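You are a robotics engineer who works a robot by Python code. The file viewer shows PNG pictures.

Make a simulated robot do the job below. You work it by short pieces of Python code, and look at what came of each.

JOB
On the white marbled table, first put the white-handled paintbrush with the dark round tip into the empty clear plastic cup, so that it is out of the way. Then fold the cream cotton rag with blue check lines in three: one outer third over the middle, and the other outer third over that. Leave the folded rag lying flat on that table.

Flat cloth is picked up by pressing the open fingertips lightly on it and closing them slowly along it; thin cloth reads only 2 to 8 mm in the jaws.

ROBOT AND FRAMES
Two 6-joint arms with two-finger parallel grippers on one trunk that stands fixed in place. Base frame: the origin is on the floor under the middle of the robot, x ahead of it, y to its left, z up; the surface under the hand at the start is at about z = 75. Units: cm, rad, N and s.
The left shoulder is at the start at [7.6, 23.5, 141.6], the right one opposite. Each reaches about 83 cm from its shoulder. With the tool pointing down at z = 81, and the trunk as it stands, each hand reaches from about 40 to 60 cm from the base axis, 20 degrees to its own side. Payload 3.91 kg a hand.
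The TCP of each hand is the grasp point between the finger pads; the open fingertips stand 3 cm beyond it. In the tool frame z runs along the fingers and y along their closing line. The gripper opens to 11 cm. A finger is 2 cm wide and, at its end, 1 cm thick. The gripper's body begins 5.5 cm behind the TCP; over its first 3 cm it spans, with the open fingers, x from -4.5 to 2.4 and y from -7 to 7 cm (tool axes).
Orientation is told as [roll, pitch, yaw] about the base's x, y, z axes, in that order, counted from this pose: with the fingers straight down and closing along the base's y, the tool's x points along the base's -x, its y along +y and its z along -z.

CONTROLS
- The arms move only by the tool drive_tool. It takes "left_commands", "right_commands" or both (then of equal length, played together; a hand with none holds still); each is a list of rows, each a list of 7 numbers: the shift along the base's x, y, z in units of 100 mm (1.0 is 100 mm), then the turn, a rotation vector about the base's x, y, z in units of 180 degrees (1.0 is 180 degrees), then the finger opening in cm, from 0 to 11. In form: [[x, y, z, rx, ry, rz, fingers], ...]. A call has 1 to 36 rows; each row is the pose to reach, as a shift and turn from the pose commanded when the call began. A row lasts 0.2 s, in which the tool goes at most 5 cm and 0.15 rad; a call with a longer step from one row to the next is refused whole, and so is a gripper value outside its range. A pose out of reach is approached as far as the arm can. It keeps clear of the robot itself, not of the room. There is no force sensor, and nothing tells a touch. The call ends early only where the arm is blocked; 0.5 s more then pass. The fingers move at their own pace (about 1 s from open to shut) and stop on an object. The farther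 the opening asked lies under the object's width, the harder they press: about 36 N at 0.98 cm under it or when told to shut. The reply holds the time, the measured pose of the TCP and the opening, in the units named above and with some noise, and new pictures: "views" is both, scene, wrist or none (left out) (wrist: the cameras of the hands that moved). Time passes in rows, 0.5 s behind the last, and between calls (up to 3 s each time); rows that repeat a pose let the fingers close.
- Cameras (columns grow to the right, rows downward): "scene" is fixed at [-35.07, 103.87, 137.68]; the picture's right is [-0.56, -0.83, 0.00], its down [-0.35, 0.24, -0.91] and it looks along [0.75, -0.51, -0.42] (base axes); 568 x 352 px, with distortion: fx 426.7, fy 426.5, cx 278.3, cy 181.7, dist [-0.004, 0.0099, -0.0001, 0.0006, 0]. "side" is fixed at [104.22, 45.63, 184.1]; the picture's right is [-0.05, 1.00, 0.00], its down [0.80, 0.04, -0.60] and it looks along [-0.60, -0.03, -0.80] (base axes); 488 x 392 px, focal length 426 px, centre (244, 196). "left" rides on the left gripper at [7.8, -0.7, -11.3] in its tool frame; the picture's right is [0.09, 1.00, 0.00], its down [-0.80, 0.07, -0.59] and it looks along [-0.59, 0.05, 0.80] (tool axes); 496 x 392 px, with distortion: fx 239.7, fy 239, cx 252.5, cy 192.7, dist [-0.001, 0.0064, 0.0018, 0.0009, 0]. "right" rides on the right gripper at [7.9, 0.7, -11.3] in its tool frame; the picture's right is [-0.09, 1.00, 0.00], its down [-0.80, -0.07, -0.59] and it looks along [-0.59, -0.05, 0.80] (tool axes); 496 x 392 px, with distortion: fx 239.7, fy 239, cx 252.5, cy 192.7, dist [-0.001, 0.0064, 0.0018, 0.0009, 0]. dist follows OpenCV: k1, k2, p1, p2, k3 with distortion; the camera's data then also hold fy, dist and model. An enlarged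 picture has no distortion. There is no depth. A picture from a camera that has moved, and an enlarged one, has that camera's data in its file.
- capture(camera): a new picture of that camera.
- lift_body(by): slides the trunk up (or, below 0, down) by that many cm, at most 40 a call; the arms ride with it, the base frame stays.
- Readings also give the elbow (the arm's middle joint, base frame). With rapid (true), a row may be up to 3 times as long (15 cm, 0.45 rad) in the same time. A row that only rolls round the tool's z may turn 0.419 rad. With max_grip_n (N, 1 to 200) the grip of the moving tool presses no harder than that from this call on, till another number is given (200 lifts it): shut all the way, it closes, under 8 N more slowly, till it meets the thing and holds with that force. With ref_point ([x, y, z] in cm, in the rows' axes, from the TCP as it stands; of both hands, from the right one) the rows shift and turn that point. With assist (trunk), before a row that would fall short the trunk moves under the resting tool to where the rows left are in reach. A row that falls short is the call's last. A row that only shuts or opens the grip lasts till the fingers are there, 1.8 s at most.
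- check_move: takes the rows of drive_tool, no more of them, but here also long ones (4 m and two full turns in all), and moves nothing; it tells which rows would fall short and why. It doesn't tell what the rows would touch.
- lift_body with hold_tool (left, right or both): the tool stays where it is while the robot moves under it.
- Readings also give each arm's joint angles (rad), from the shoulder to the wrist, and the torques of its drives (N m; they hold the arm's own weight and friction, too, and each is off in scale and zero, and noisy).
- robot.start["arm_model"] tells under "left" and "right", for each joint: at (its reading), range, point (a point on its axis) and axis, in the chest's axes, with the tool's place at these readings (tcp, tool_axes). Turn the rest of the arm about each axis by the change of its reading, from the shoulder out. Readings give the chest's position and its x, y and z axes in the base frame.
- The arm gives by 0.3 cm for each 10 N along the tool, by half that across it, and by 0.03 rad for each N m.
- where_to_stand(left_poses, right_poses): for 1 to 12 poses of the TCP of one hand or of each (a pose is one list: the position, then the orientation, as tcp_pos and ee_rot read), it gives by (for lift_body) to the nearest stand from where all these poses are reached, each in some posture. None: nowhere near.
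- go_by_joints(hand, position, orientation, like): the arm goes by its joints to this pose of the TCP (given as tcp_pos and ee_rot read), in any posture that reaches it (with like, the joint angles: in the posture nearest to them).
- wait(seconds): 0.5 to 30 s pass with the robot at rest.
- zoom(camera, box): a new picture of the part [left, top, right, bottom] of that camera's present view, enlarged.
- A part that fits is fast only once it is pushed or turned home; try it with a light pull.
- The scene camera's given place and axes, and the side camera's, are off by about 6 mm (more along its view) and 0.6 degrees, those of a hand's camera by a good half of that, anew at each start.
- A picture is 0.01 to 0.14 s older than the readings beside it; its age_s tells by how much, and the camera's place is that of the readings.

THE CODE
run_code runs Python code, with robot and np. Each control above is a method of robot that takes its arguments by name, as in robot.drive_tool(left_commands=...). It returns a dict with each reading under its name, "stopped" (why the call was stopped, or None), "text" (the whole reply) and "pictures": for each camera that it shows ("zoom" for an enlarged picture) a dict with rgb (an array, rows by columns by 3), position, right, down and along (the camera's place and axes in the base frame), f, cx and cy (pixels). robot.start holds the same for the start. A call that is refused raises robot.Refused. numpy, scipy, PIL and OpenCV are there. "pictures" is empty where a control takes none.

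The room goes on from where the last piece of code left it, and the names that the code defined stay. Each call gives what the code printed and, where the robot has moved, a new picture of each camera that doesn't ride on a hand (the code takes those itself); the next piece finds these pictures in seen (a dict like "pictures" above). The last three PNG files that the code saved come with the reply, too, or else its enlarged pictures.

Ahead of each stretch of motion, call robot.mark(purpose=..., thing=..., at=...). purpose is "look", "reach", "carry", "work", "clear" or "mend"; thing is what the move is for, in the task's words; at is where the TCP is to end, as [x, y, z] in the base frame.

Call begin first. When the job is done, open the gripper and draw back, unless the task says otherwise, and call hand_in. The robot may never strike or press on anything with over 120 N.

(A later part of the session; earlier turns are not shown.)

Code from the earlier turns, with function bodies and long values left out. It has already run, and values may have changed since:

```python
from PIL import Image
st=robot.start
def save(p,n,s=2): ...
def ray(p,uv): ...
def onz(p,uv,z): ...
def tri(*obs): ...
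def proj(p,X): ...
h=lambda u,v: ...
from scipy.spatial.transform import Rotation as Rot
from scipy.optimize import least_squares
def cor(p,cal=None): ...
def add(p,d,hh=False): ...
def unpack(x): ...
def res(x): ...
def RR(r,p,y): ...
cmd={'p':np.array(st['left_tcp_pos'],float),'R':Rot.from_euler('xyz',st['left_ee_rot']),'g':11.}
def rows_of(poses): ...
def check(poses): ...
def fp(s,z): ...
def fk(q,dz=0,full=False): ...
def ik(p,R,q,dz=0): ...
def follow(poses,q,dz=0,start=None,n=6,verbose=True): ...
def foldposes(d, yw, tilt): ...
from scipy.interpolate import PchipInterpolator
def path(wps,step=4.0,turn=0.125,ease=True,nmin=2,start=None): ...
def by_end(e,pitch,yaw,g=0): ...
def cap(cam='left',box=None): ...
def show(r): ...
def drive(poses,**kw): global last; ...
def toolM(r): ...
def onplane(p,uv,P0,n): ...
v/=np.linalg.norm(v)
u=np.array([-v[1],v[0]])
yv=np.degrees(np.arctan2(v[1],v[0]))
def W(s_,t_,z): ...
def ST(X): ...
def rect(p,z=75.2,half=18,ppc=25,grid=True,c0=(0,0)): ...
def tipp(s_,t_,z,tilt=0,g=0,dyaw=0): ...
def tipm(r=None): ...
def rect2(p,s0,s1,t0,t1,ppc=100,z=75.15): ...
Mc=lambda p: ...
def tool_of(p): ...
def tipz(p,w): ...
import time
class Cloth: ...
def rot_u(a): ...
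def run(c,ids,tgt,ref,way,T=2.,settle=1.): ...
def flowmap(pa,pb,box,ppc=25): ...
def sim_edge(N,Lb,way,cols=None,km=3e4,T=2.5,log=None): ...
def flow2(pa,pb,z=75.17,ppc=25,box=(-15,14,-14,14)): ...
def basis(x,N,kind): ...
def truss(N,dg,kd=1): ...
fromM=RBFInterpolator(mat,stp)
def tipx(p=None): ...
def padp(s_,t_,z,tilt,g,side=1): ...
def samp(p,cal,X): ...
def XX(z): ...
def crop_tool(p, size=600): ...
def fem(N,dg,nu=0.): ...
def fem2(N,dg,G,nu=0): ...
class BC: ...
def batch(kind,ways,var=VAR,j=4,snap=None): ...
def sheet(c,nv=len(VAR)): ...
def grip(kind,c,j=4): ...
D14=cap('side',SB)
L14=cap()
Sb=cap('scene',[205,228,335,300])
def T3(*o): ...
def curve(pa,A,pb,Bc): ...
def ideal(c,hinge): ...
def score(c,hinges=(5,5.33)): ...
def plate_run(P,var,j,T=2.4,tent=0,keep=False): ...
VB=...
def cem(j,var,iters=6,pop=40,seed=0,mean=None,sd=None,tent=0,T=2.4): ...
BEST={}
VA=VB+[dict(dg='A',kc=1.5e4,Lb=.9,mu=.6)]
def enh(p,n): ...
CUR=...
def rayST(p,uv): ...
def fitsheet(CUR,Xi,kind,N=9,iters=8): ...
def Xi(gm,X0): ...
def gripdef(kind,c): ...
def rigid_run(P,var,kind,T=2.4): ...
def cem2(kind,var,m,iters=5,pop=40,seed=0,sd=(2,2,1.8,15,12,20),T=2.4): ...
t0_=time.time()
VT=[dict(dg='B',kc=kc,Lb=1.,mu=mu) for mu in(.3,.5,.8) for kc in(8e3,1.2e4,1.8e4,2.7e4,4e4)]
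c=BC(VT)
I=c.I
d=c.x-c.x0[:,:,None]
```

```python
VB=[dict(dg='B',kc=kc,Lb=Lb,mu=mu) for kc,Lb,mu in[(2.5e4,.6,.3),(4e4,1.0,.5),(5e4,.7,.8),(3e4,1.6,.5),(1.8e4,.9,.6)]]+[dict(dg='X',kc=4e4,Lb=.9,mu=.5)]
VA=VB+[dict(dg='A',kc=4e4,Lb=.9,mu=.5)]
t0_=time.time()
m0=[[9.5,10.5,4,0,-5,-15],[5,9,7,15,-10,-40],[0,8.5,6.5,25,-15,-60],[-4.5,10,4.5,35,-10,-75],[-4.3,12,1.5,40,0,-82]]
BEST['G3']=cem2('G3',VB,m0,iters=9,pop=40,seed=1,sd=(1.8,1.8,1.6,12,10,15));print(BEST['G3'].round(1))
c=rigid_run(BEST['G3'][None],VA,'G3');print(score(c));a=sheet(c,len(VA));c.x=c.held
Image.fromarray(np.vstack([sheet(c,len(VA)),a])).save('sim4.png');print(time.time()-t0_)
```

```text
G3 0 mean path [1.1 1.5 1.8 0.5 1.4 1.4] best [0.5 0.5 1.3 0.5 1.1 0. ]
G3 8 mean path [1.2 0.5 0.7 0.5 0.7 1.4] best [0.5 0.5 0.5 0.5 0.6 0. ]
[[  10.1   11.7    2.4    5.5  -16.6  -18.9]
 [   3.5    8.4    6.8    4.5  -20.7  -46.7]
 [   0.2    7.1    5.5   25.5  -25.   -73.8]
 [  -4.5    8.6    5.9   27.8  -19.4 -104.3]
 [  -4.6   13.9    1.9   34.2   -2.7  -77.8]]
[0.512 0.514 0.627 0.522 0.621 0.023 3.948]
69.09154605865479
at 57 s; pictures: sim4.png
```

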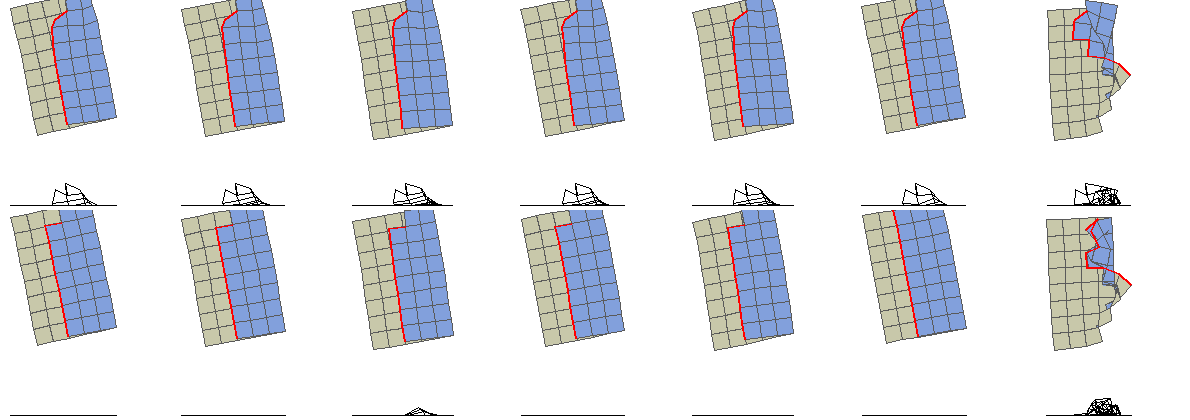

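```python
Sd=st['pictures']['side'];Sd['cam']='side'
for uv in[(88,272),(303,129),(400,198),(487,261)]:print(uv,ST(onz(cor(Sd),uv,75.05)).round(1))
print('shoulder',ST(np.array([7.6,23.5,0])))
def cem3(kind,var,m,hinges,iters=8,pop=40,seed=0,sd=(1.5,1.5,1.3,10,8,15),T=2.4,tmax=35,rmin=-12):
    rs=np.random.RandomState(seed);m=np.array(m,float);s_=np.tile(sd,(len(m),1)).astype(float);s_[-1]*=[.6,.5,.3,.4,.6,.7]
    for it in range(iters):
        P=m+s_*rs.randn(pop,*m.shape);P[0]=m;P[...,3]=np.clip(P[...,3],-20,tmax);P[...,4]=np.clip(P[...,4],rmin,20);P[...,2]=np.maximum(P[...,2],1.2)
        sc=score(rigid_run(P,var,kind,T),hinges).reshape(pop,-1)
        Q=np.concatenate([np.tile([11.4,11.4,0,0,0,0],(pop,1,1)),P],1)/[1,1,1,8,8,12];rough=np.sqrt((np.diff(Q,2,axis=1)**2).sum(-1)).mean(1)
        o=np.argsort(sc.mean(1)+.03*rough)[:8]
        if it in(0,iters-1):print(kind,it,'mean path',sc[0].round(1),'best',sc[o[0]].round(1),'pop',sc.mean().round(2))
        m=P[o].mean(0);s_=.55*s_+.45*P[o].std(0)
    return m
t0_=time.time()
m0=[[10.3,10.8,2.5,0,-5,-15],[7,9,4.5,10,-10,-40],[4,8.5,4.5,22,-12,-62],[1.5,10,3.5,30,-8,-80],[1.7,12.8,1.6,33,0,-82]]
BEST['two']=cem3('G3',VB,m0,(6,),iters=9,seed=2);print(BEST['two'].round(1))
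c=rigid_run(BEST['two'][None],VA,'G3');print(score(c,(6,)));a=sheet(c,len(VA));c.x=c.held
Image.fromarray(np.vstack([sheet(c,len(VA)),a])).save('sim5.png');print(time.time()-t0_)
```

```text
(88, 272) [ 53.4 -39.2  75. ]
(303, 129) [-33.8 -28.7  75. ]
(400, 198) [-29.2  13.7  75. ]
(487, 261) [-25.6  43.9  75. ]
shoulder [  3.574 -46.624   0.   ]
G3 0 mean path [0.5 1.  2.1 0.5 1.2 0. ] best [0.5 0.5 1.6 0.5 0.5 0. ] pop 1.38
G3 8 mean path [0.5 0.5 0.5 0.5 0.5 0. ] best [0.5 0.5 0.5 0.5 0.5 0. ] pop 0.52
[[  9.4   9.1   3.4   8.7  -4.5 -14.8]
 [  6.4   7.6   5.4  16.9  -4.2 -46.8]
 [  2.9   8.5   5.9  17.8 -10.2 -77.6]
 [  1.5  11.2   4.1  28.5  -9.1 -87.2]
 [  0.7  14.1   2.   29.5  -6.6 -78.6]]
[0.502 0.501 0.505 0.503 0.528 0.025 1.208]
61.82218933105469
at 57 s; pictures: sim5.png
```

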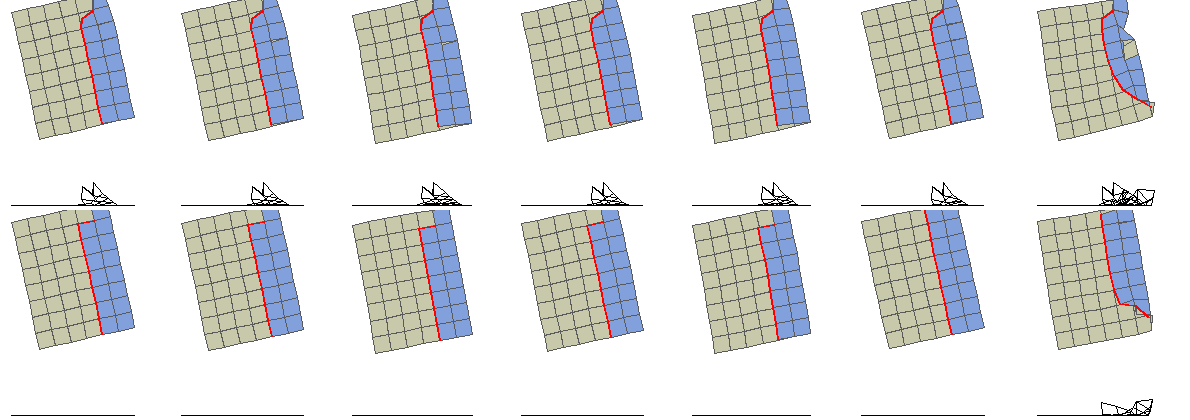

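```python
def fold_poses(P,corner,phi,g=0,ref=(11.4,11.4),flip=0,z0=75.1):
    """corner: (s,t) of the pinch centre; phi: turn (deg) of the fold's frame against (s,t); P: rows of the canonical path"""
    F=Rot.from_euler('z',yv+phi,degrees=True);y0=(yv+phi+45+90-96.4+90)%180-90+96.4+flip;Rp=RR(0,0,y0);O=W(*corner,z0);out=[]
    for r in P:
        R=F*Rot.from_euler('zyx',[r[5],-r[3],r[4]],degrees=True)*F.inv()*Rp
        tip=O+F.apply([r[0]-ref[0],r[1]-ref[1],r[2]]);out.append((tip-R.apply([0,0,-3]),R,g))
    return out
P0=[[11.4,11.4,3,0,0,0],[11.4,11.4,0,0,0,0]]
P3=np.array([[10.1,11.2,2.6,5,-10,-18],[3.5,8.4,6.8,8,-14,-46],[0.2,7.3,5.8,24,-18,-72],[-4.5,8.8,5.5,28,-14,-95],[-4.6,13.7,1.9,33,-3,-80]])
def margin(ps,dz):
    q,e=ik(ps[0][0],ps[0][1],np.array([.3,.6,1.1,.5,-1.4,1.4]),dz);return follow(ps,q,dz,n=1,verbose=False)[1]
def rot2(p,phi):
    a=np.radians(phi);return np.array([p[0]*np.cos(a)-p[1]*np.sin(a),p[0]*np.sin(a)+p[1]*np.cos(a)])
for cs,ct,phi in[(-3,0,0),(2,-5,-8),(3,-8,-12),(3,-11,-15)]:
    r=[]
    for dz in(-10,-14,-18,-22):
        C1=np.array([cs,ct])+rot2([11.4,11.4],phi);ph2=phi+12;C2=np.array([cs-.5,ct+2])+rot2([-11.4,-11.4],ph2)
        r.append((round(float(margin(fold_poses(P0+list(BEST['two']),C1,phi),dz)),2),round(float(margin(fold_poses(P0+list(P3),C2,ph2+180),dz)),2)))
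    print(cs,ct,phi,r)
```

```text
-3 0 0 [(-3.63, 0.13), (-2.91, 0.01), (-2.28, -3.01), (-1.73, -2.87)]
2 -5 -8 [(-1.9, 0.06), (-1.16, -0.07), (-0.5, -2.19), (0.26, -2.66)]
3 -8 -12 [(-1.0, 0.05), (-0.25, -5.27), (0.38, -0.21), (0.3, -1.63)]
3 -11 -15 [(-0.14, 0.06), (0.43, -2.17), (0.34, -0.21), (0.26, -0.35)]
at 57 s; pictures: none, as the robot has not moved
```

```python
def inner(si,t_,g,z=74.83): return tipp(si+g/2,t_,z,0,g)
robot.mark(purpose='mend',thing='cream cotton rag, let the ridge out and draw the rag within reach',at=list(map(float,inner(6,-8,11)[0].round(1))))
drive([inner(2.15,.3,6),inner(2.0,-.4,7.5),inner(1.8,-1.2,9),inner(1.6,-2,10.5),inner(1.5,-2.6,11)])
SB2=[215,165,375,305];CB2=[180,222,375,345]
S15=cap('scene',CB2);D15=cap('side',SB2);print(tipx());save(D15,'Da.png');Image.fromarray(rect(S15,half=20,ppc=22,c0=(0,-3))).save('Sr.png')
```

```text
stopped None t 58.4 tcp [37.58, 55.53, 78.11] rot [ 0.5 -0.1 51.2] w 10.98 
 cmd [37.77 55.74 77.83] [ 0.   0.  51.4] q [0.019, 0.744, 0.0, 1.208, 0.763, -1.325, 0.651] tq [9.42, 13.22, -0.84, 4.3, 0.1, 0.03, -0.06] chest [0.5, 0.48, 131.61]
[ 7.12 -2.87 75.06]
at 58 s; pictures: scene, side, Da.png, Sr.png
```

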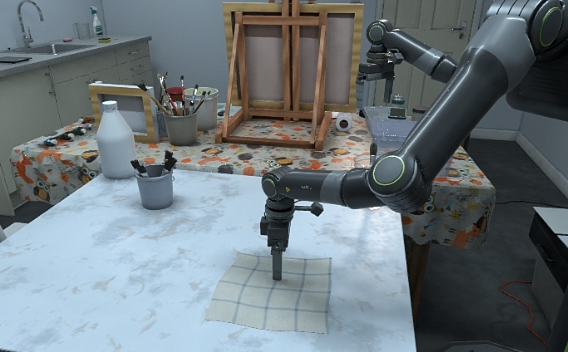

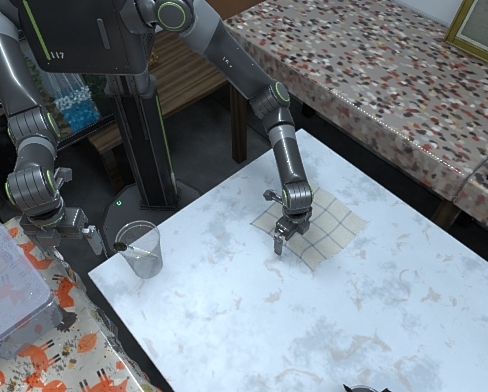

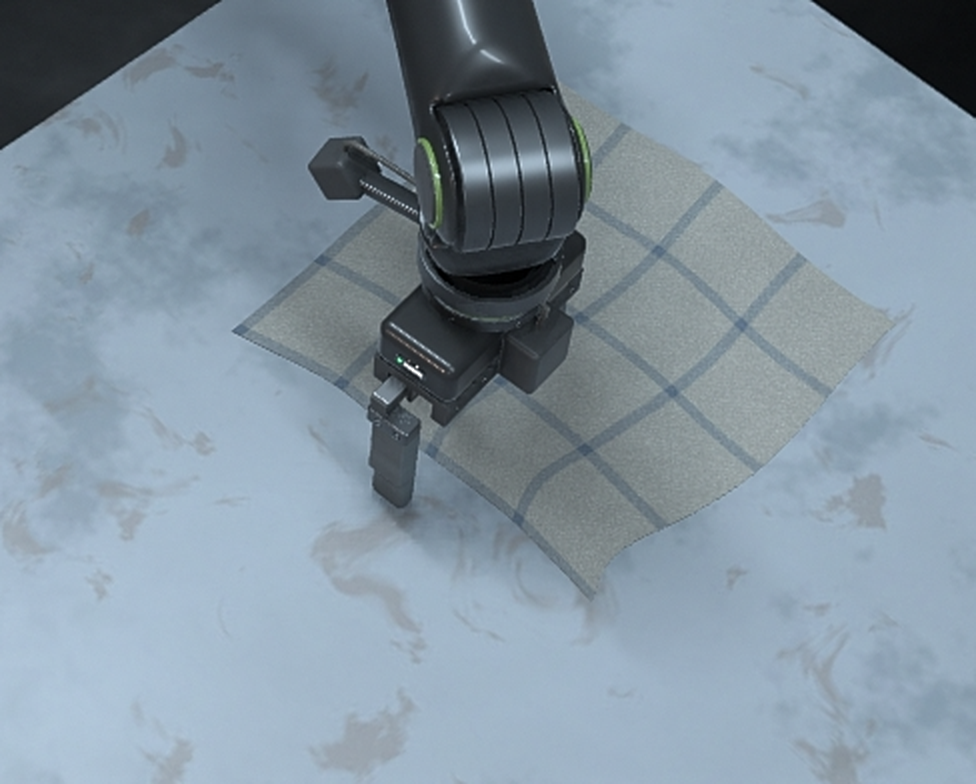

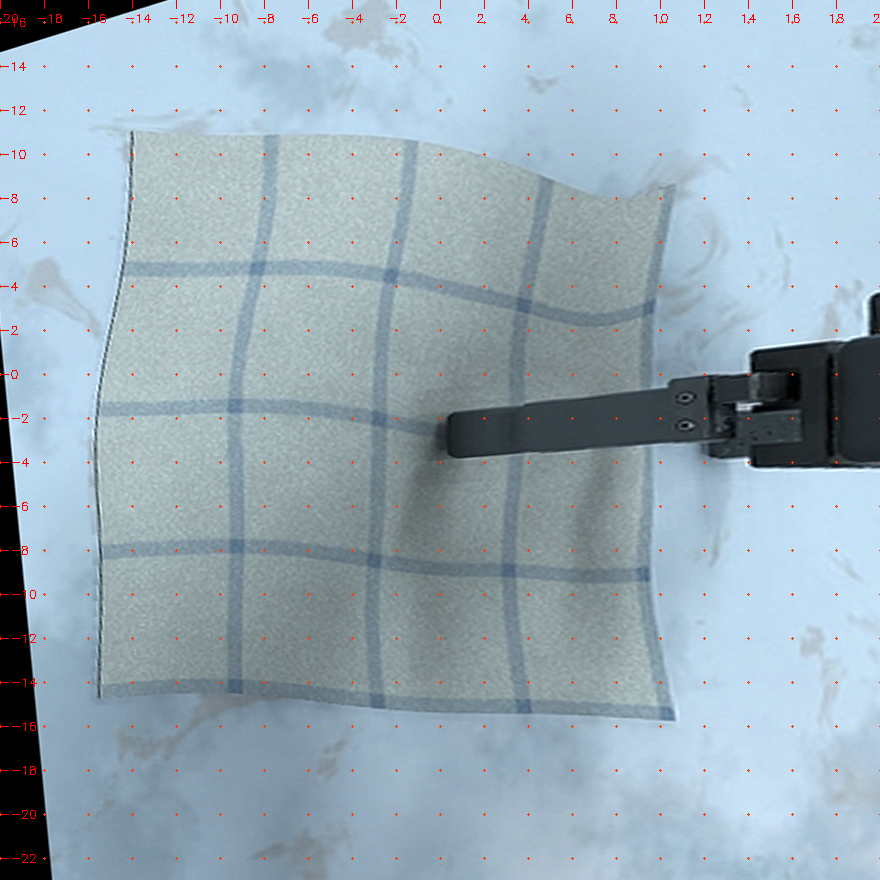

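```python
robot.mark(purpose='carry',thing='cream cotton rag, draw it within reach',at=list(map(float,inner(1.0,-10.8,11)[0].round(1))))
drive([inner(1.45,-3.4,11),inner(1.35,-4.8,11),inner(1.25,-6.3,11),inner(1.15,-7.8,11),inner(1.05,-9.3,11),inner(1,-10.4,11),inner(1,-10.8,11)])
CB2=[205,222,400,345]
S16=cap('scene',CB2);D16=cap('side',[195,165,355,305]);L16=cap();print(tipx());save(D16,'Da.png');Image.fromarray(rect(S16,half=20,ppc=22,c0=(0,-9))).save('Sr.png');save(L16,'La.png')
```

```text
stopped None t 60.1 tcp [32.01, 49.44, 78.16] rot [ 0.6 -0.1 51.2] w 10.98 
 cmd [32.26 49.65 77.83] [ 0.   0.  51.4] q [-0.182, 0.693, 0.0, 1.529, 0.691, -1.363, 0.822] tq [4.47, 10.14, -0.76, 4.48, 0.23, -0.07, -0.03] chest [0.46, 0.44, 131.62]
[  6.55 -11.13  75.05]
at 60 s; pictures: scene, side, Da.png, Sr.png, La.png
```

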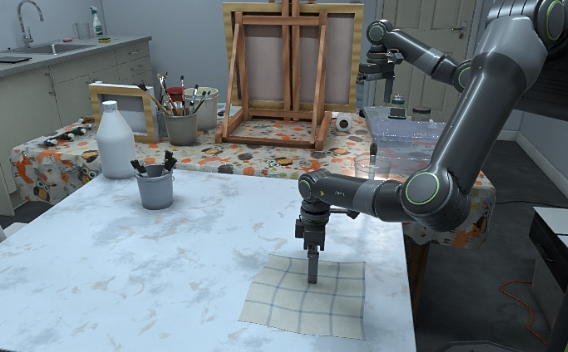

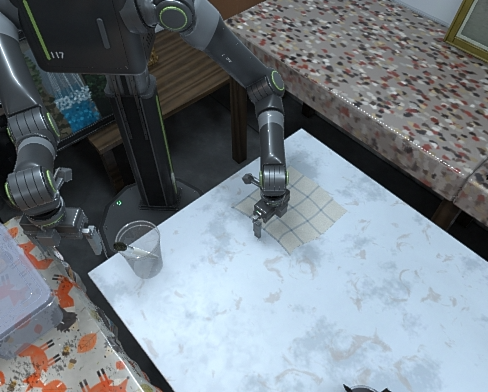

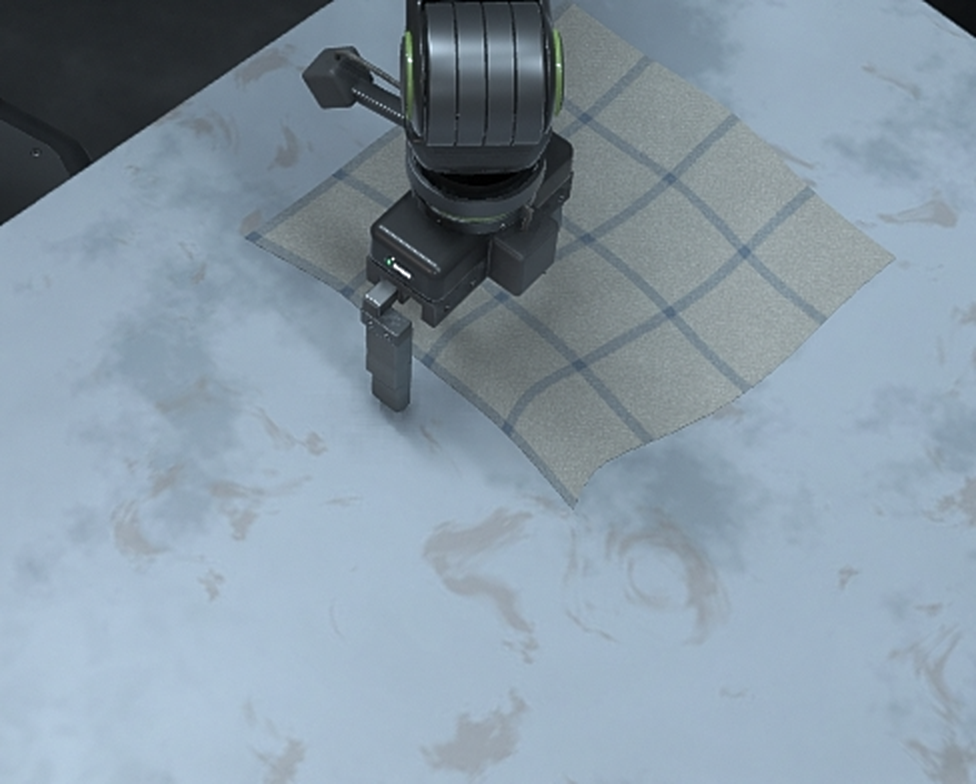

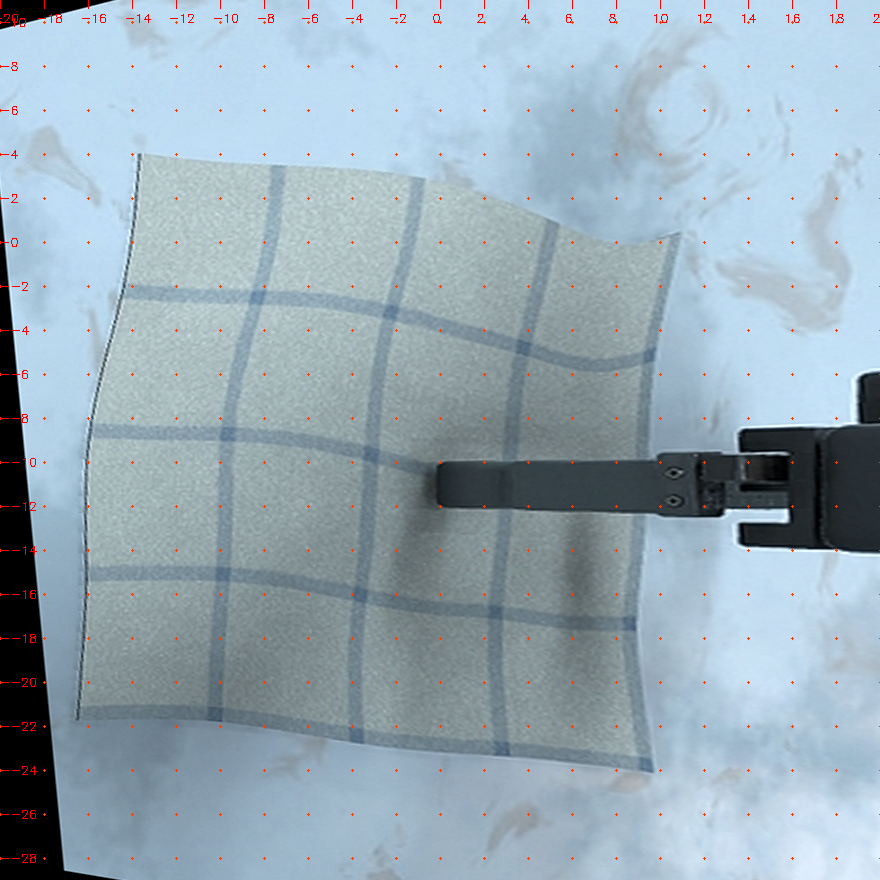

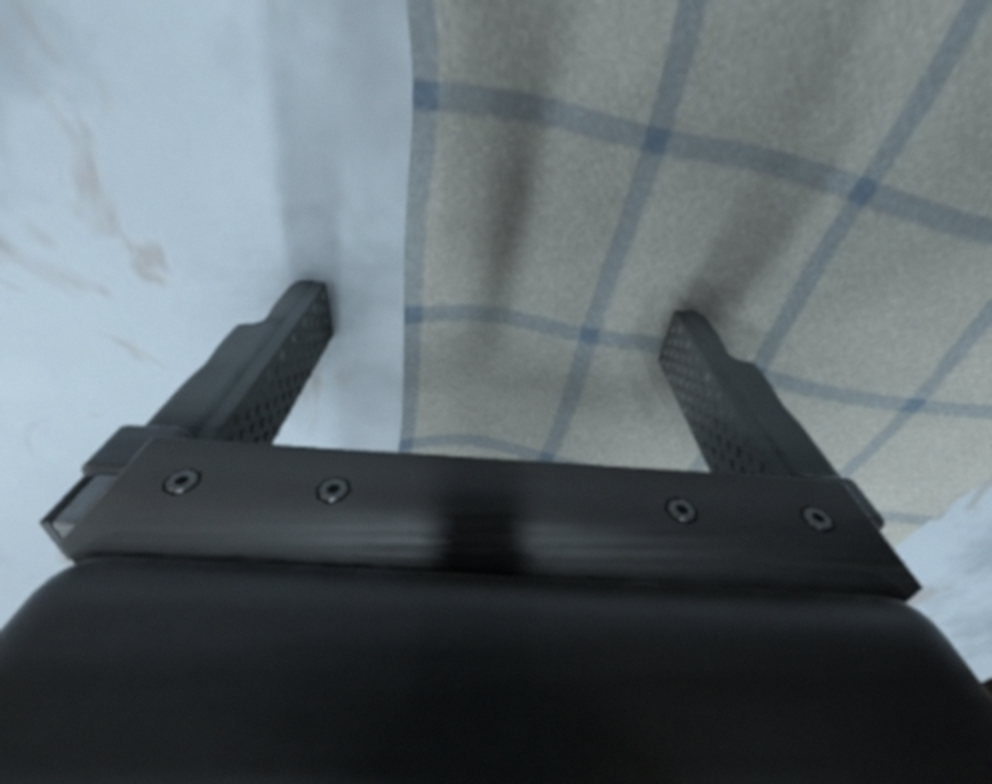

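```python
Dz=cap('side',[265,215,335,270]);Sz=cap('scene',[240,243,320,293])
a=rect(Dz,half=9,ppc=45,c0=(5,-4));b=rect(Sz,half=9,ppc=45,c0=(5,-4))
Image.fromarray(np.hstack([a,b])).save('cmp2.png');save(Dz,'Dz.png');save(Sz,'Sz.png')
```

```text
at 60 s; pictures: cmp2.png, Dz.png, Sz.png
```

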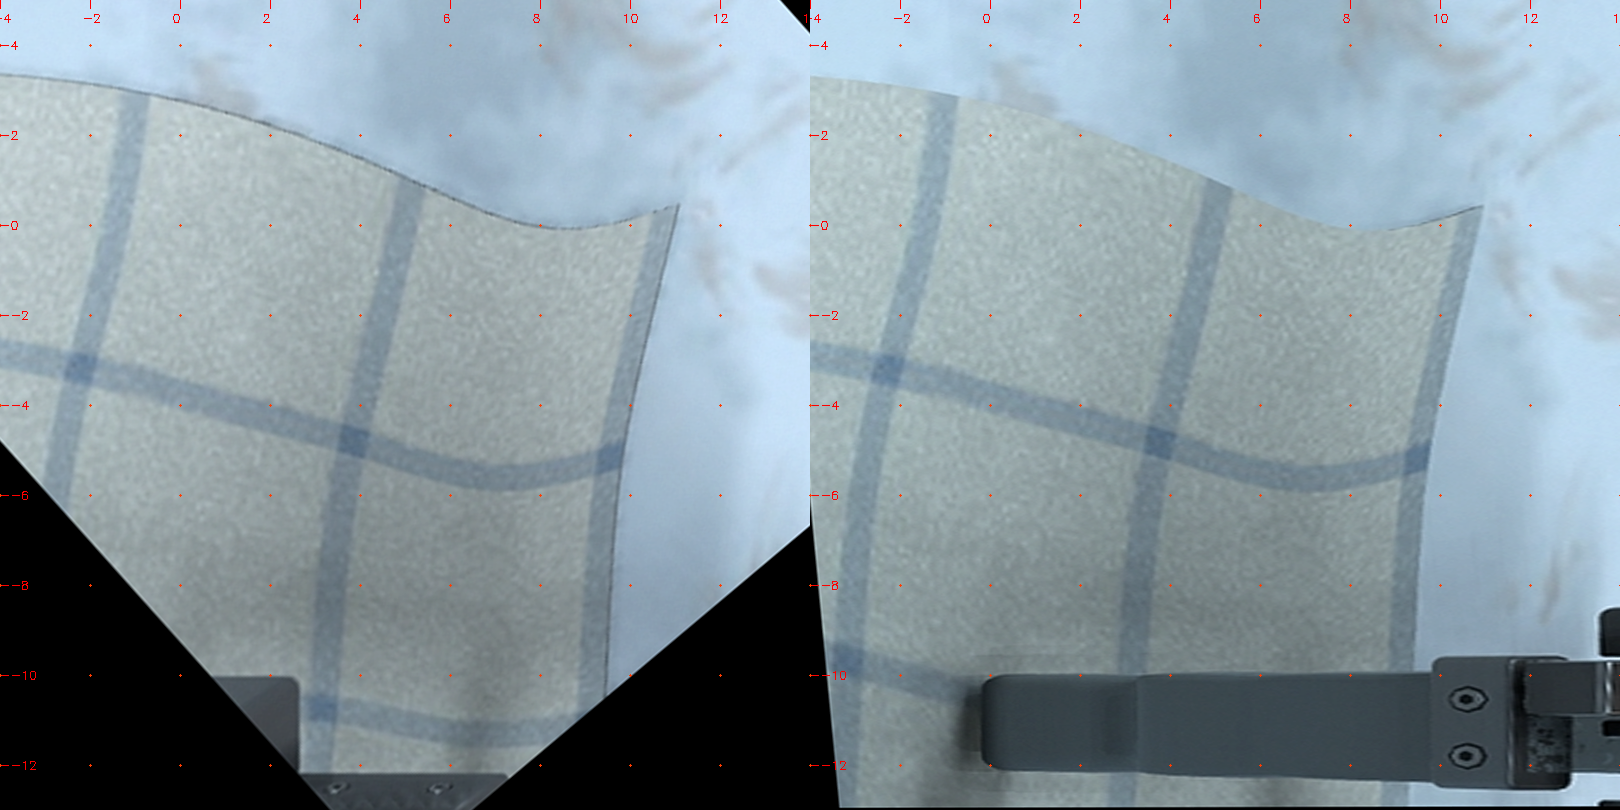

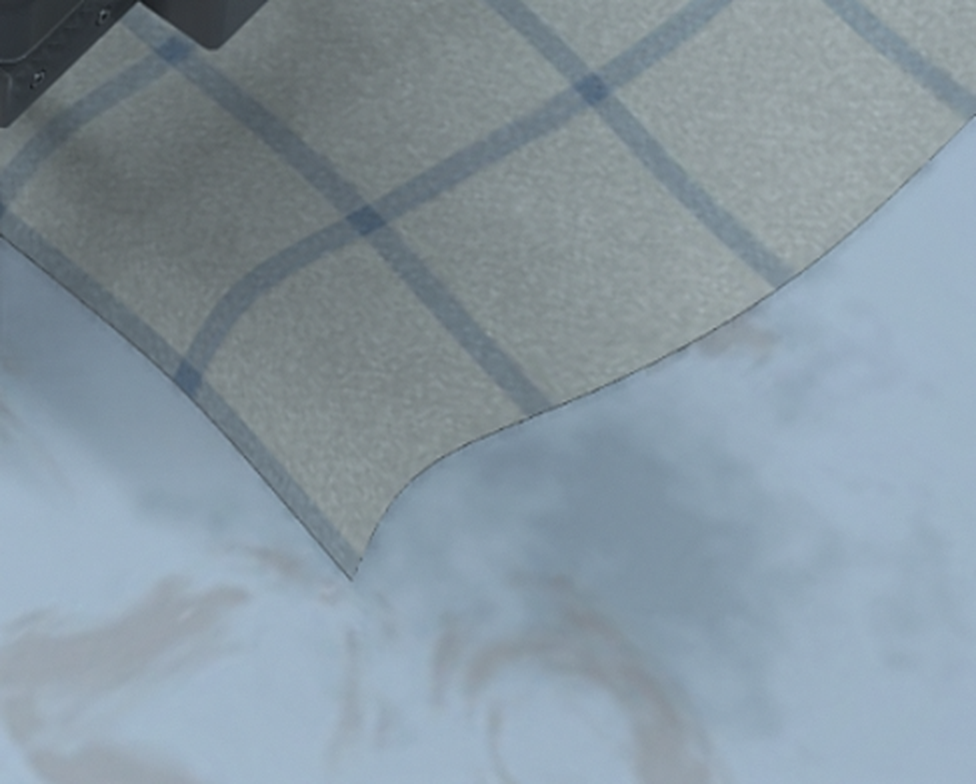

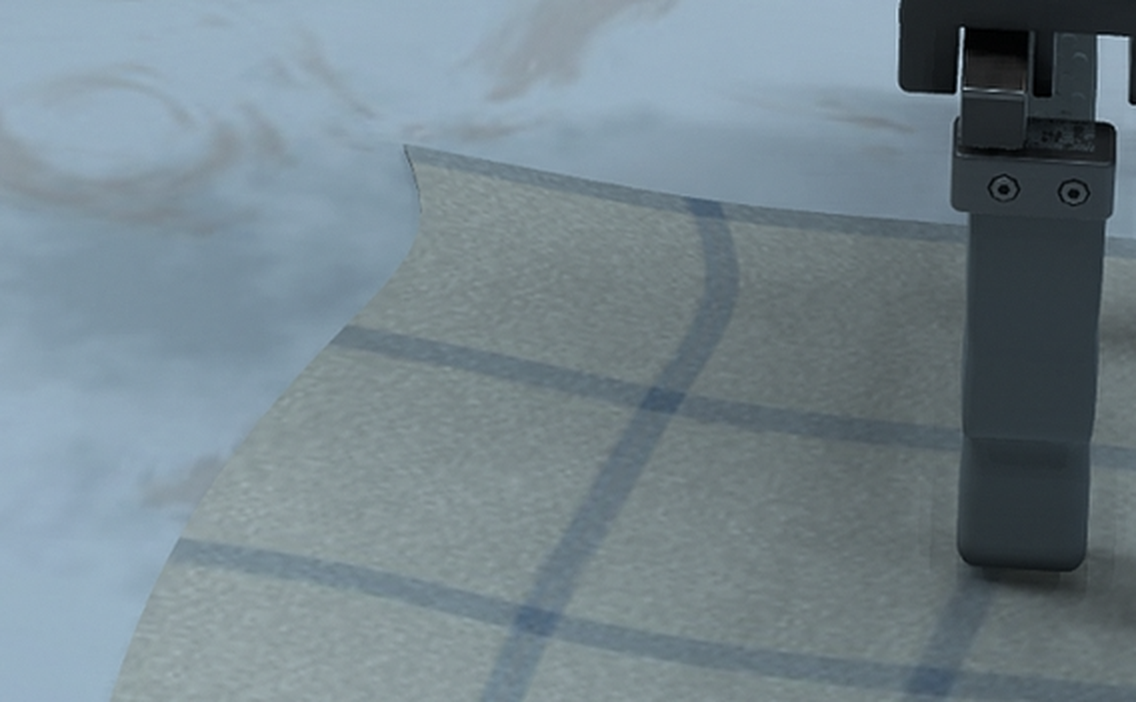

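```python
_init=BC.__init__
def init2(s,var,N=9,L=26.):
    _init(s,var,N,L);s.lr=np.repeat(s.l0,s.B,1).astype('f');s.ey=(s.l0*np.array([v_.get('ey',9) for v_ in var])).astype('f')
    s.kt=np.maximum(s.kt,s.kc)
def step2(s,pin=None,dt=.002):
    x,v_=s.x,s.v;d=-s.mm(s.DT,x);l=np.sqrt((d*d).sum(1))+1e-6;n=d/l[:,None]
    s.lr=np.minimum(np.clip(s.lr,l-s.ey,l+s.ey),s.l0)
    f=s.kc*(l-s.lr)+(s.kt-s.kc)*np.maximum(l-s.l0,0)-s.cd*(s.mm(s.DT,v_)*n).sum(1)
    a=s.mm(s.D,n*f[:,None])-s.kb*s.mm(s.KB,x)-s.damp*v_;a[:,2]-=981;v_+=dt*a
    j=np.maximum(0,-(x[:,2]+dt*v_[:,2]))/dt;v_[:,2]+=j;vt=np.hypot(v_[:,0],v_[:,1])+1e-6
    v_[:,:2]*=np.maximum(0,1-s.mu*j/vt)[:,None]
    if pin is not None: v_[pin[0]]=(pin[1]-x[pin[0]])/dt
    x+=dt*v_
BC.__init__=init2;BC.step=step2
rs=np.random.RandomState(1)
VR=[dict(dg=str(rs.choice(['A','B','X'])),kc=float(np.exp(rs.uniform(np.log(1.5e4),np.log(6e4)))),Lb=rs.uniform(.5,2.2),mu=rs.uniform(.25,.9),ey=float(np.exp(rs.uniform(np.log(.04),np.log(.4))))) for i in range(400)]
c=BC(VR);I=c.I;ids=[I(8,4),I(5,4)];x0=c.x0[ids]
for k in range(1200):
    f=min(1,(k+1)/1100);p=x0+np.array([[-3.4,0,0],[1.2,0,0]])*f
    if k%100==0 and k<800:c.v[I(6,0):I(8,0),2]+=(rs.rand(18,c.B)**3*30).astype('f')
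    c.step((ids,p[:,:,None]))
d1=c.x-c.x0[:,:,None];z1_=c.x[:,2].copy()
for k in range(900):c.step(([I(5,4)],(p[1]+np.array([-1,-8,0])*(k/900))[None,:,None]))
X=c.x;wid=lambda i,a,b:np.linalg.norm(X[I(i,a),:2]-X[I(i,b),:2],axis=0)
err=(d1[I(8,0),0]-.2)**2+(d1[I(8,0),1]-1)**2+(d1[I(8,8),0]+1.4)**2+(d1[I(8,8),1]+2.1)**2+(z1_[I(6,6)]-1.2)**2+z1_[I(6,2)]**2+z1_[I(7,8)]**2
e2=(wid(7,4,8)-11.3)**2+(wid(7,0,4)-12.8)**2+X[:,2].max(0)**2
for b in np.argsort(err+e2)[:14]: print({k:(round(x,2) if k!='dg' else x) for k,x in VR[b].items()},err[b].round(1),e2[b].round(1),d1[I(8,0),:2,b].round(1),d1[I(8,8),:2,b].round(1),z1_[I(7,0):I(8,0),b].round(1),z1_[I(6,0):I(7,0),b].round(1),wid(7,4,8)[b].round(1),wid(7,0,4)[b].round(1))
```

```text
{'dg': 'A', 'kc': 15264.39, 'Lb': 1.64, 'mu': 0.7, 'ey': 0.11} 6.1 1.4 [0.1 0.7] [ 0.1 -0.6] [-0.  -0.   0.   1.8  1.9  1.9  1.1  0.   0. ] [ 0.  0.  0.  0. -0.  0. -0.  0.  0.] 12.4 12.3
{'dg': 'A', 'kc': 23349.8, 'Lb': 2.01, 'mu': 0.76, 'ey': 0.07} 6.5 1.1 [0.1 0.6] [ 0.1 -0.5] [ 0.  -0.   1.2  2.   2.1  1.9  1.1  0.   0. ] [-0.  0. -0.  0. -0. -0.  0. -0. -0.] 12.3 12.6
{'dg': 'A', 'kc': 15849.31, 'Lb': 0.62, 'mu': 0.56, 'ey': 0.09} 6.1 1.5 [0.1 0.8] [ 0.1 -0.6] [-0.  -0.  -0.   1.8  1.9  1.9  1.2  0.  -0. ] [-0. -0. -0.  0.  0. -0.  0. -0. -0.] 12.5 12.4
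{'dg': 'B', 'kc': 16143.46, 'Lb': 1.45, 'mu': 0.36, 'ey': 0.06} 5.7 2.1 [0.3 0.6] [ 0.1 -0.8] [-0.  0.  0.  0. -0.  0.  0.  0. -0.] [ 0.  0. -0.  0. -0. -0. -0. -0.  0.] 12.7 12.6
{'dg': 'A', 'kc': 15385.16, 'Lb': 1.78, 'mu': 0.89, 'ey': 0.22} 5.9 1.9 [0.  0.5] [ 0.1 -0.7] [-0.  0. -0. -0. -0.  0. -0. -0.  0.] [ 0.  0.  0.  0.  0.  0.  0. -0. -0.] 12.4 11.9
{'dg': 'X', 'kc': 19230.28, 'Lb': 1.61, 'mu': 0.84, 'ey': 0.05} 6.7 1.3 [0.1 0.5] [ 0.1 -0.5] [ 0.  0. -0.  0.  0. -0.  0.  0. -0.] [-0.  0.  0.  0.  0. -0.  0.  0. -0.] 12.3 12.2
{'dg': 'A', 'kc': 15949.45, 'Lb': 1.25, 'mu': 0.26, 'ey': 0.05} 7.5 0.5 [0.2 0.9] [ 0.7 -0.8] [-0. -0. -0. -0. -0. -0.  0. -0.  0.] [-0.  0. -0. -0.  0.  0.  0. -0. -0.] 12.0 12.6
{'dg': 'X', 'kc': 16449.41, 'Lb': 0.94, 'mu': 0.77, 'ey': 0.06} 6.3 1.8 [0.1 0.6] [ 0.1 -0.6] [-0.  -0.   1.1  1.9  2.1  1.9  1.1  0.   0. ] [ 0.  0. -0.  0. -0.  0. -0.  0. -0.] 12.6 12.6
{'dg': 'A', 'kc': 18293.64, 'Lb': 1.57, 'mu': 0.68, 'ey': 0.11} 6.2 2.0 [0.1 0.6] [ 0.1 -0.6] [ 0.  0. -0.  0.  0.  0.  0. -0.  0.] [-0.  0.  0. -0. -0. -0.  0.  0. -0.] 12.6 12.2
{'dg': 'A', 'kc': 26405.94, 'Lb': 1.99, 'mu': 0.71, 'ey': 0.06} 6.5 1.7 [0.1 0.8] [ 0.2 -0.5] [-0.   0.   0.   1.7  1.9  1.9  1.1  0.1  0. ] [ 0. -0.  0. -0. -0. -0. -0.  0. -0.] 12.6 12.6
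{'dg': 'A', 'kc': 17563.19, 'Lb': 1.61, 'mu': 0.51, 'ey': 0.08} 6.3 2.0 [0.1 0.8] [ 0.2 -0.6] [0.  0.  0.  1.8 2.1 2.  1.2 0.1 0. ] [-0. -0. -0.  0. -0.  0.  0. -0. -0.] 12.7 12.5
{'dg': 'X', 'kc': 16984.56, 'Lb': 0.86, 'mu': 0.58, 'ey': 0.05} 6.4 2.0 [0.2 0.6] [ 0.2 -0.6] [-0.  -0.   1.2  1.9  2.1  2.   1.2  0.   0. ] [ 0.  0. -0.  0. -0. -0. -0.  0.  0.] 12.7 12.7
{'dg': 'B', 'kc': 28803.5, 'Lb': 1.8, 'mu': 0.55, 'ey': 0.07} 5.9 2.5 [0.4 0.6] [ 0.2 -0.8] [0.  0.6 1.5 2.  2.  1.8 0.  0.  0. ] [-0. -0. -0.  0. -0.  0.  0.  0.  0.] 12.9 12.8
{'dg': 'X', 'kc': 16613.19, 'Lb': 1.11, 'mu': 0.71, 'ey': 0.06} 6.6 1.9 [0.1 0.5] [ 0.1 -0.5] [ 0.  0.  0.  0. -0.  0. -0. -0.  0.] [-0. -0.  0. -0. -0.  0. -0.  0. -0.] 12.6 12.5
at 60 s; pictures: none, as the robot has not moved
```

```python
P2=BEST['two'].copy();C1=np.array([8.95,-1.5]);PH1=-4
for dz in(-10,-12,-14,-16):
    print(dz,margin(fold_poses(P0+list(P2),C1,PH1),dz).round(2),[margin(fold_poses(P0+list(P3),(-13.5,-19),180+ph),dz).round(2) for ph in(-5,8)])
ps=fold_poses(P0+list(P2),C1,PH1);q,e=ik(ps[0][0],ps[0][1],np.array([.3,.6,1.1,.5,-1.4,1.4]),-13);follow(ps,q,-13,n=2)
print([p[1].as_euler('xyz',degrees=True).round(0) for p in ps])
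ps=fold_poses(P0+list(P3),(-13.5,-19),185);q,e=ik(ps[0][0],ps[0][1],np.array([.3,.6,1.1,.5,-1.4,1.4]),-12);follow(ps,q,-12,n=2)
VP=[dict(dg=dg,kc=kc,Lb=Lb,mu=mu,ey=ey) for dg in 'BXA' for kc,Lb,mu,ey in[(3e4,.7,.5,.07),(2e4,1.3,.6,.15)]]
c=rigid_run(P2[None],VP,'G3');print(score(c,(6,)));a=sheet(c,6);c=rigid_run(P3[None],VP,'G3');print(score(c));Image.fromarray(np.vstack([a,sheet(c,6)])).save('sim6.png')
```

```text
-10 -0.05 [np.float64(-1.69), np.float64(-2.91)]
-12 0.43 [np.float64(0.04), np.float64(-2.81)]
-14 0.53 [np.float64(-0.02), np.float64(-0.07)]
-16 0.5 [np.float64(-0.09), np.float64(-0.13)]
[40.  55.4 81.1] [ 0.07  0.82  1.31  0.82 -1.45  1.44] margin 0.55 jump 0.00 elbow [ 12.  49. 105.]
[40.  55.4 78.1] [ 0.09  0.76  1.21  0.78 -1.39  1.38] margin 0.58 jump 0.05 elbow [ 13.  48. 104.]
[36.8 55.5 81.5] [-0.05  0.91  1.33  1.11 -1.35  1.11] margin 0.63 jump 0.17 elbow [  8.  51. 107.]
[33.2 56.7 83.3] [-0.24  1.04  1.39  1.4  -1.16  0.48] margin 0.76 jump 0.34 elbow [  4.  54. 111.]
[31.4 60.1 83.8] [-0.19  1.08  1.2   1.55 -1.27 -0.23] margin 0.73 jump 0.36 elbow [  5.  54. 112.]
[31.8 63.2 81.8] [-0.1   1.03  0.87  1.74 -1.28 -0.73] margin 0.73 jump 0.26 elbow [  7.  54. 111.]
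[33.  65.8 79.7] [ 0.09  0.98  0.55  1.69 -1.31 -0.8 ] margin 0.51 jump 0.18 elbow [ 12.  52. 109.]
[array([ 0.,  0., 92.]), array([ 0.,  0., 92.]), array([-5.,  8., 78.]), array([-17.,   4.,  46.]), array([-20.,  -1.,  16.]), array([-28., -12.,  10.]), array([-29., -10.,  18.])]
[11.5 55.7 81.1] [-2.11  2.61  1.67  2.03  0.62  2.01] margin -0.96 jump 0.00 elbow [ 27.  50. 124.]
[11.5 55.7 78.1] [-2.21  2.72  1.56  2.05  0.67  2.1 ] margin -1.06 jump 0.05 elbow [ 27.  48. 120.]
[12.6 54.6 80.6] [-2.09  2.72  1.78  2.55  0.71  1.33] margin -0.99 jump 0.40 elbow [ 29.  48. 123.]
[19.7 53.  84.8] [-1.81  2.7   1.93  2.89  0.59  0.52] margin -0.79 jump 0.41 elbow [ 32.  47. 129.]
[23.7 51.6 83.5] [-1.77  3.    1.82  3.7   0.41 -0.34] margin -0.83 jump 0.49 elbow [ 38.  38. 127.]
[27.  47.8 83.2] [-1.72  3.14  1.75  4.32  0.26 -1.26] margin -1.46 jump 0.53 elbow [ 39.  33. 127.]
[24.8 43.9 79.5] [-1.82  3.25  1.62  5.45  0.2  -2.11] margin -2.59 jump 0.64 elbow [ 39.  30. 123.]
[0.502 0.52  0.521 0.501 1.645 2.348]
[0.523 1.167 0.526 0.53  3.288 3.717]
at 60 s; pictures: sim6.png
```

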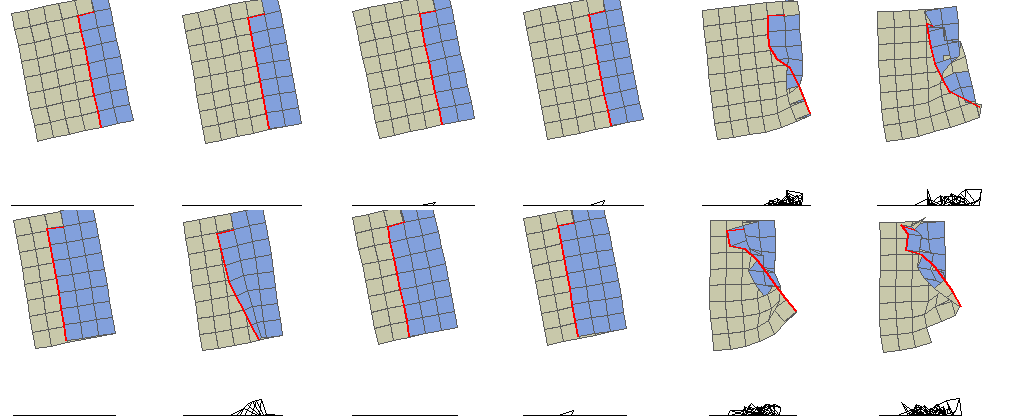

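```python
def cpose(c_,z,ang,g,tilt=0):
    """level hand, closing along the direction ang (deg, from +s toward +t)"""
    R=RR(0,0,yv+ang+90);return (W(c_[0],c_[1],z)-R.apply([0,0,-3]),R,g)
ANG=42;nn=np.array([np.cos(np.radians(ANG)),np.sin(np.radians(ANG))]);WG=6.5
CT_=np.array([11.05,0.45]);Cc=CT_-nn*(WG/2-.35)+[0,.28]
robot.mark(purpose='reach',thing='cream cotton rag, far corner of the first outer third',at=list(map(float,cpose(Cc,74.85,ANG,WG)[0].round(1))))
drive(path([inner(1,-10.8,11,76.5),cpose((7.8,-6.5),79.2,20,8.5),cpose(Cc,79.0,ANG,WG)],turn=.13))
r=robot.lift_body(by=-2.5);cmd['p']=cmd['p']+[0,0,-2.5];last=r;show(r)
L17=cap();print(tipx(L17),Cc);Image.fromarray(rect(L17,half=8,ppc=50,c0=(8,-2))).save('Lr.png');save(L17,'La.png')
```

```text
stopped None t 62.2 tcp [39.96, 55.52, 82.29] rot [ 0.2 -0.1 93.6] w 6.91 
 cmd [40.12 55.65 82.  ] [ 0.   0.  93.4] q [0.061, 0.791, 0.0, 1.281, 0.796, -1.424, 1.44] tq [9.96, 13.82, -1.01, 5.18, -0.03, 0.08, 0.01] chest [0.47, 0.42, 131.54]
stopped None t 63.2 tcp [39.95, 55.41, 79.79] rot [ 0.3  0.1 93.4] w 6.48 
 cmd [40.12 55.65 79.5 ] [ 0.   0.  93.4] q [0.063, 0.789, 0.0, 1.276, 0.796, -1.424, 1.436] tq [10.71, 13.93, -1.12, 4.73, -0.05, 0.07, -0.07] chest [0.53, 0.41, 129.23]
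[ 8.92 -1.42 76.76] [ 8.895 -1.21 ]
at 63 s; pictures: scene, side, Lr.png, La.png
```

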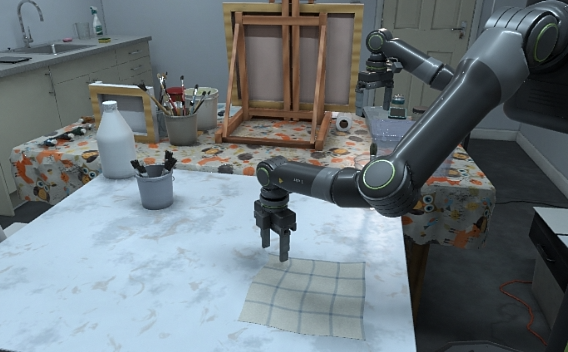

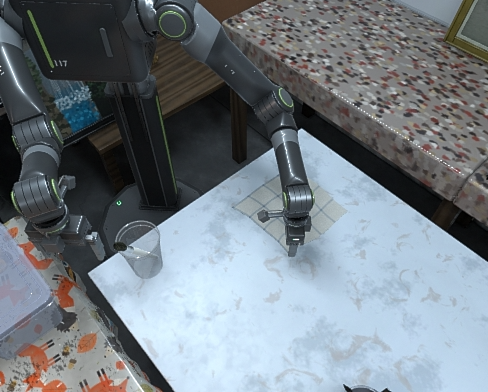

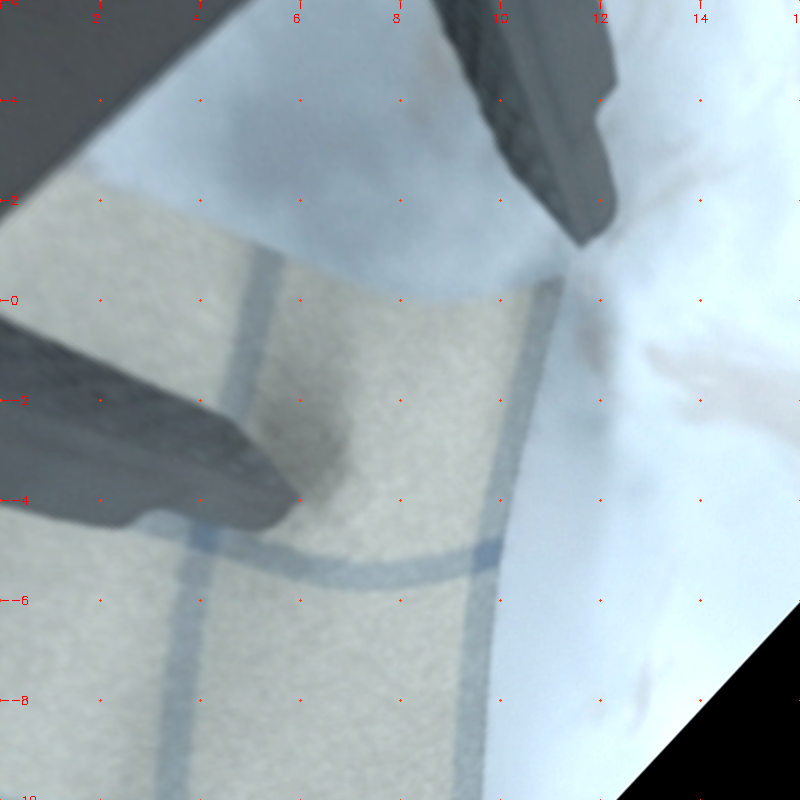

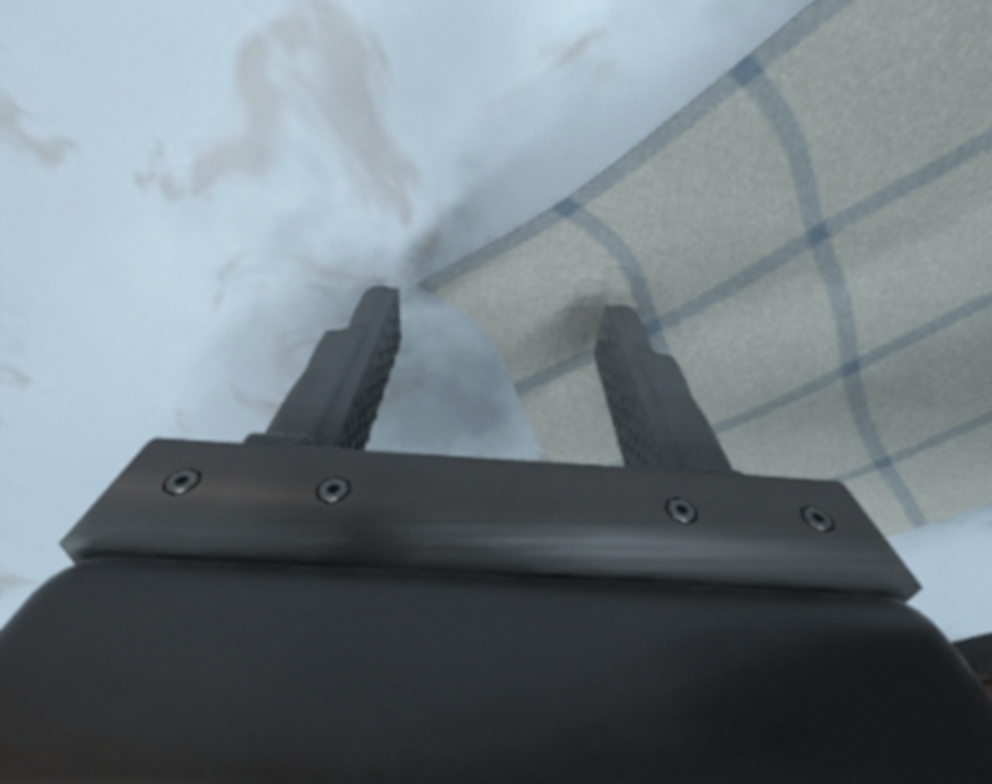

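```python
ZP=74.73
drive([cpose(Cc,75.4,ANG,WG),cpose(Cc,74.95,ANG,WG),cpose(Cc,ZP,ANG,WG),cpose(Cc,ZP,ANG,WG)]+[cpose(Cc,ZP,ANG,g) for g in(5.5,4.5,3.5,2.5)])
Za=cap(box=[160,70,360,230]);print(tipx(Za));save(Za,'Za.png');save(cap('side',[260,210,330,268]),'Da.png');save(cap('scene',[235,238,315,288]),'Sa.png')
```

```text
stopped None t 71.4 tcp [39.99, 55.42, 78.2] rot [ 0.4  0.  93.2] w 2.25 
 cmd [40.12 55.65 77.73] [ 0.   0.  93.4] q [0.08, 0.759, 0.0, 1.211, 0.771, -1.391, 1.398] tq [9.56, 12.55, -0.87, 3.77, -0.03, 0.15, -0.09] chest [0.31, 0.21, 129.22]
[ 9.04 -1.44 75.1 ]
at 71 s; pictures: scene, side, Za.png, Da.png, Sa.png
```

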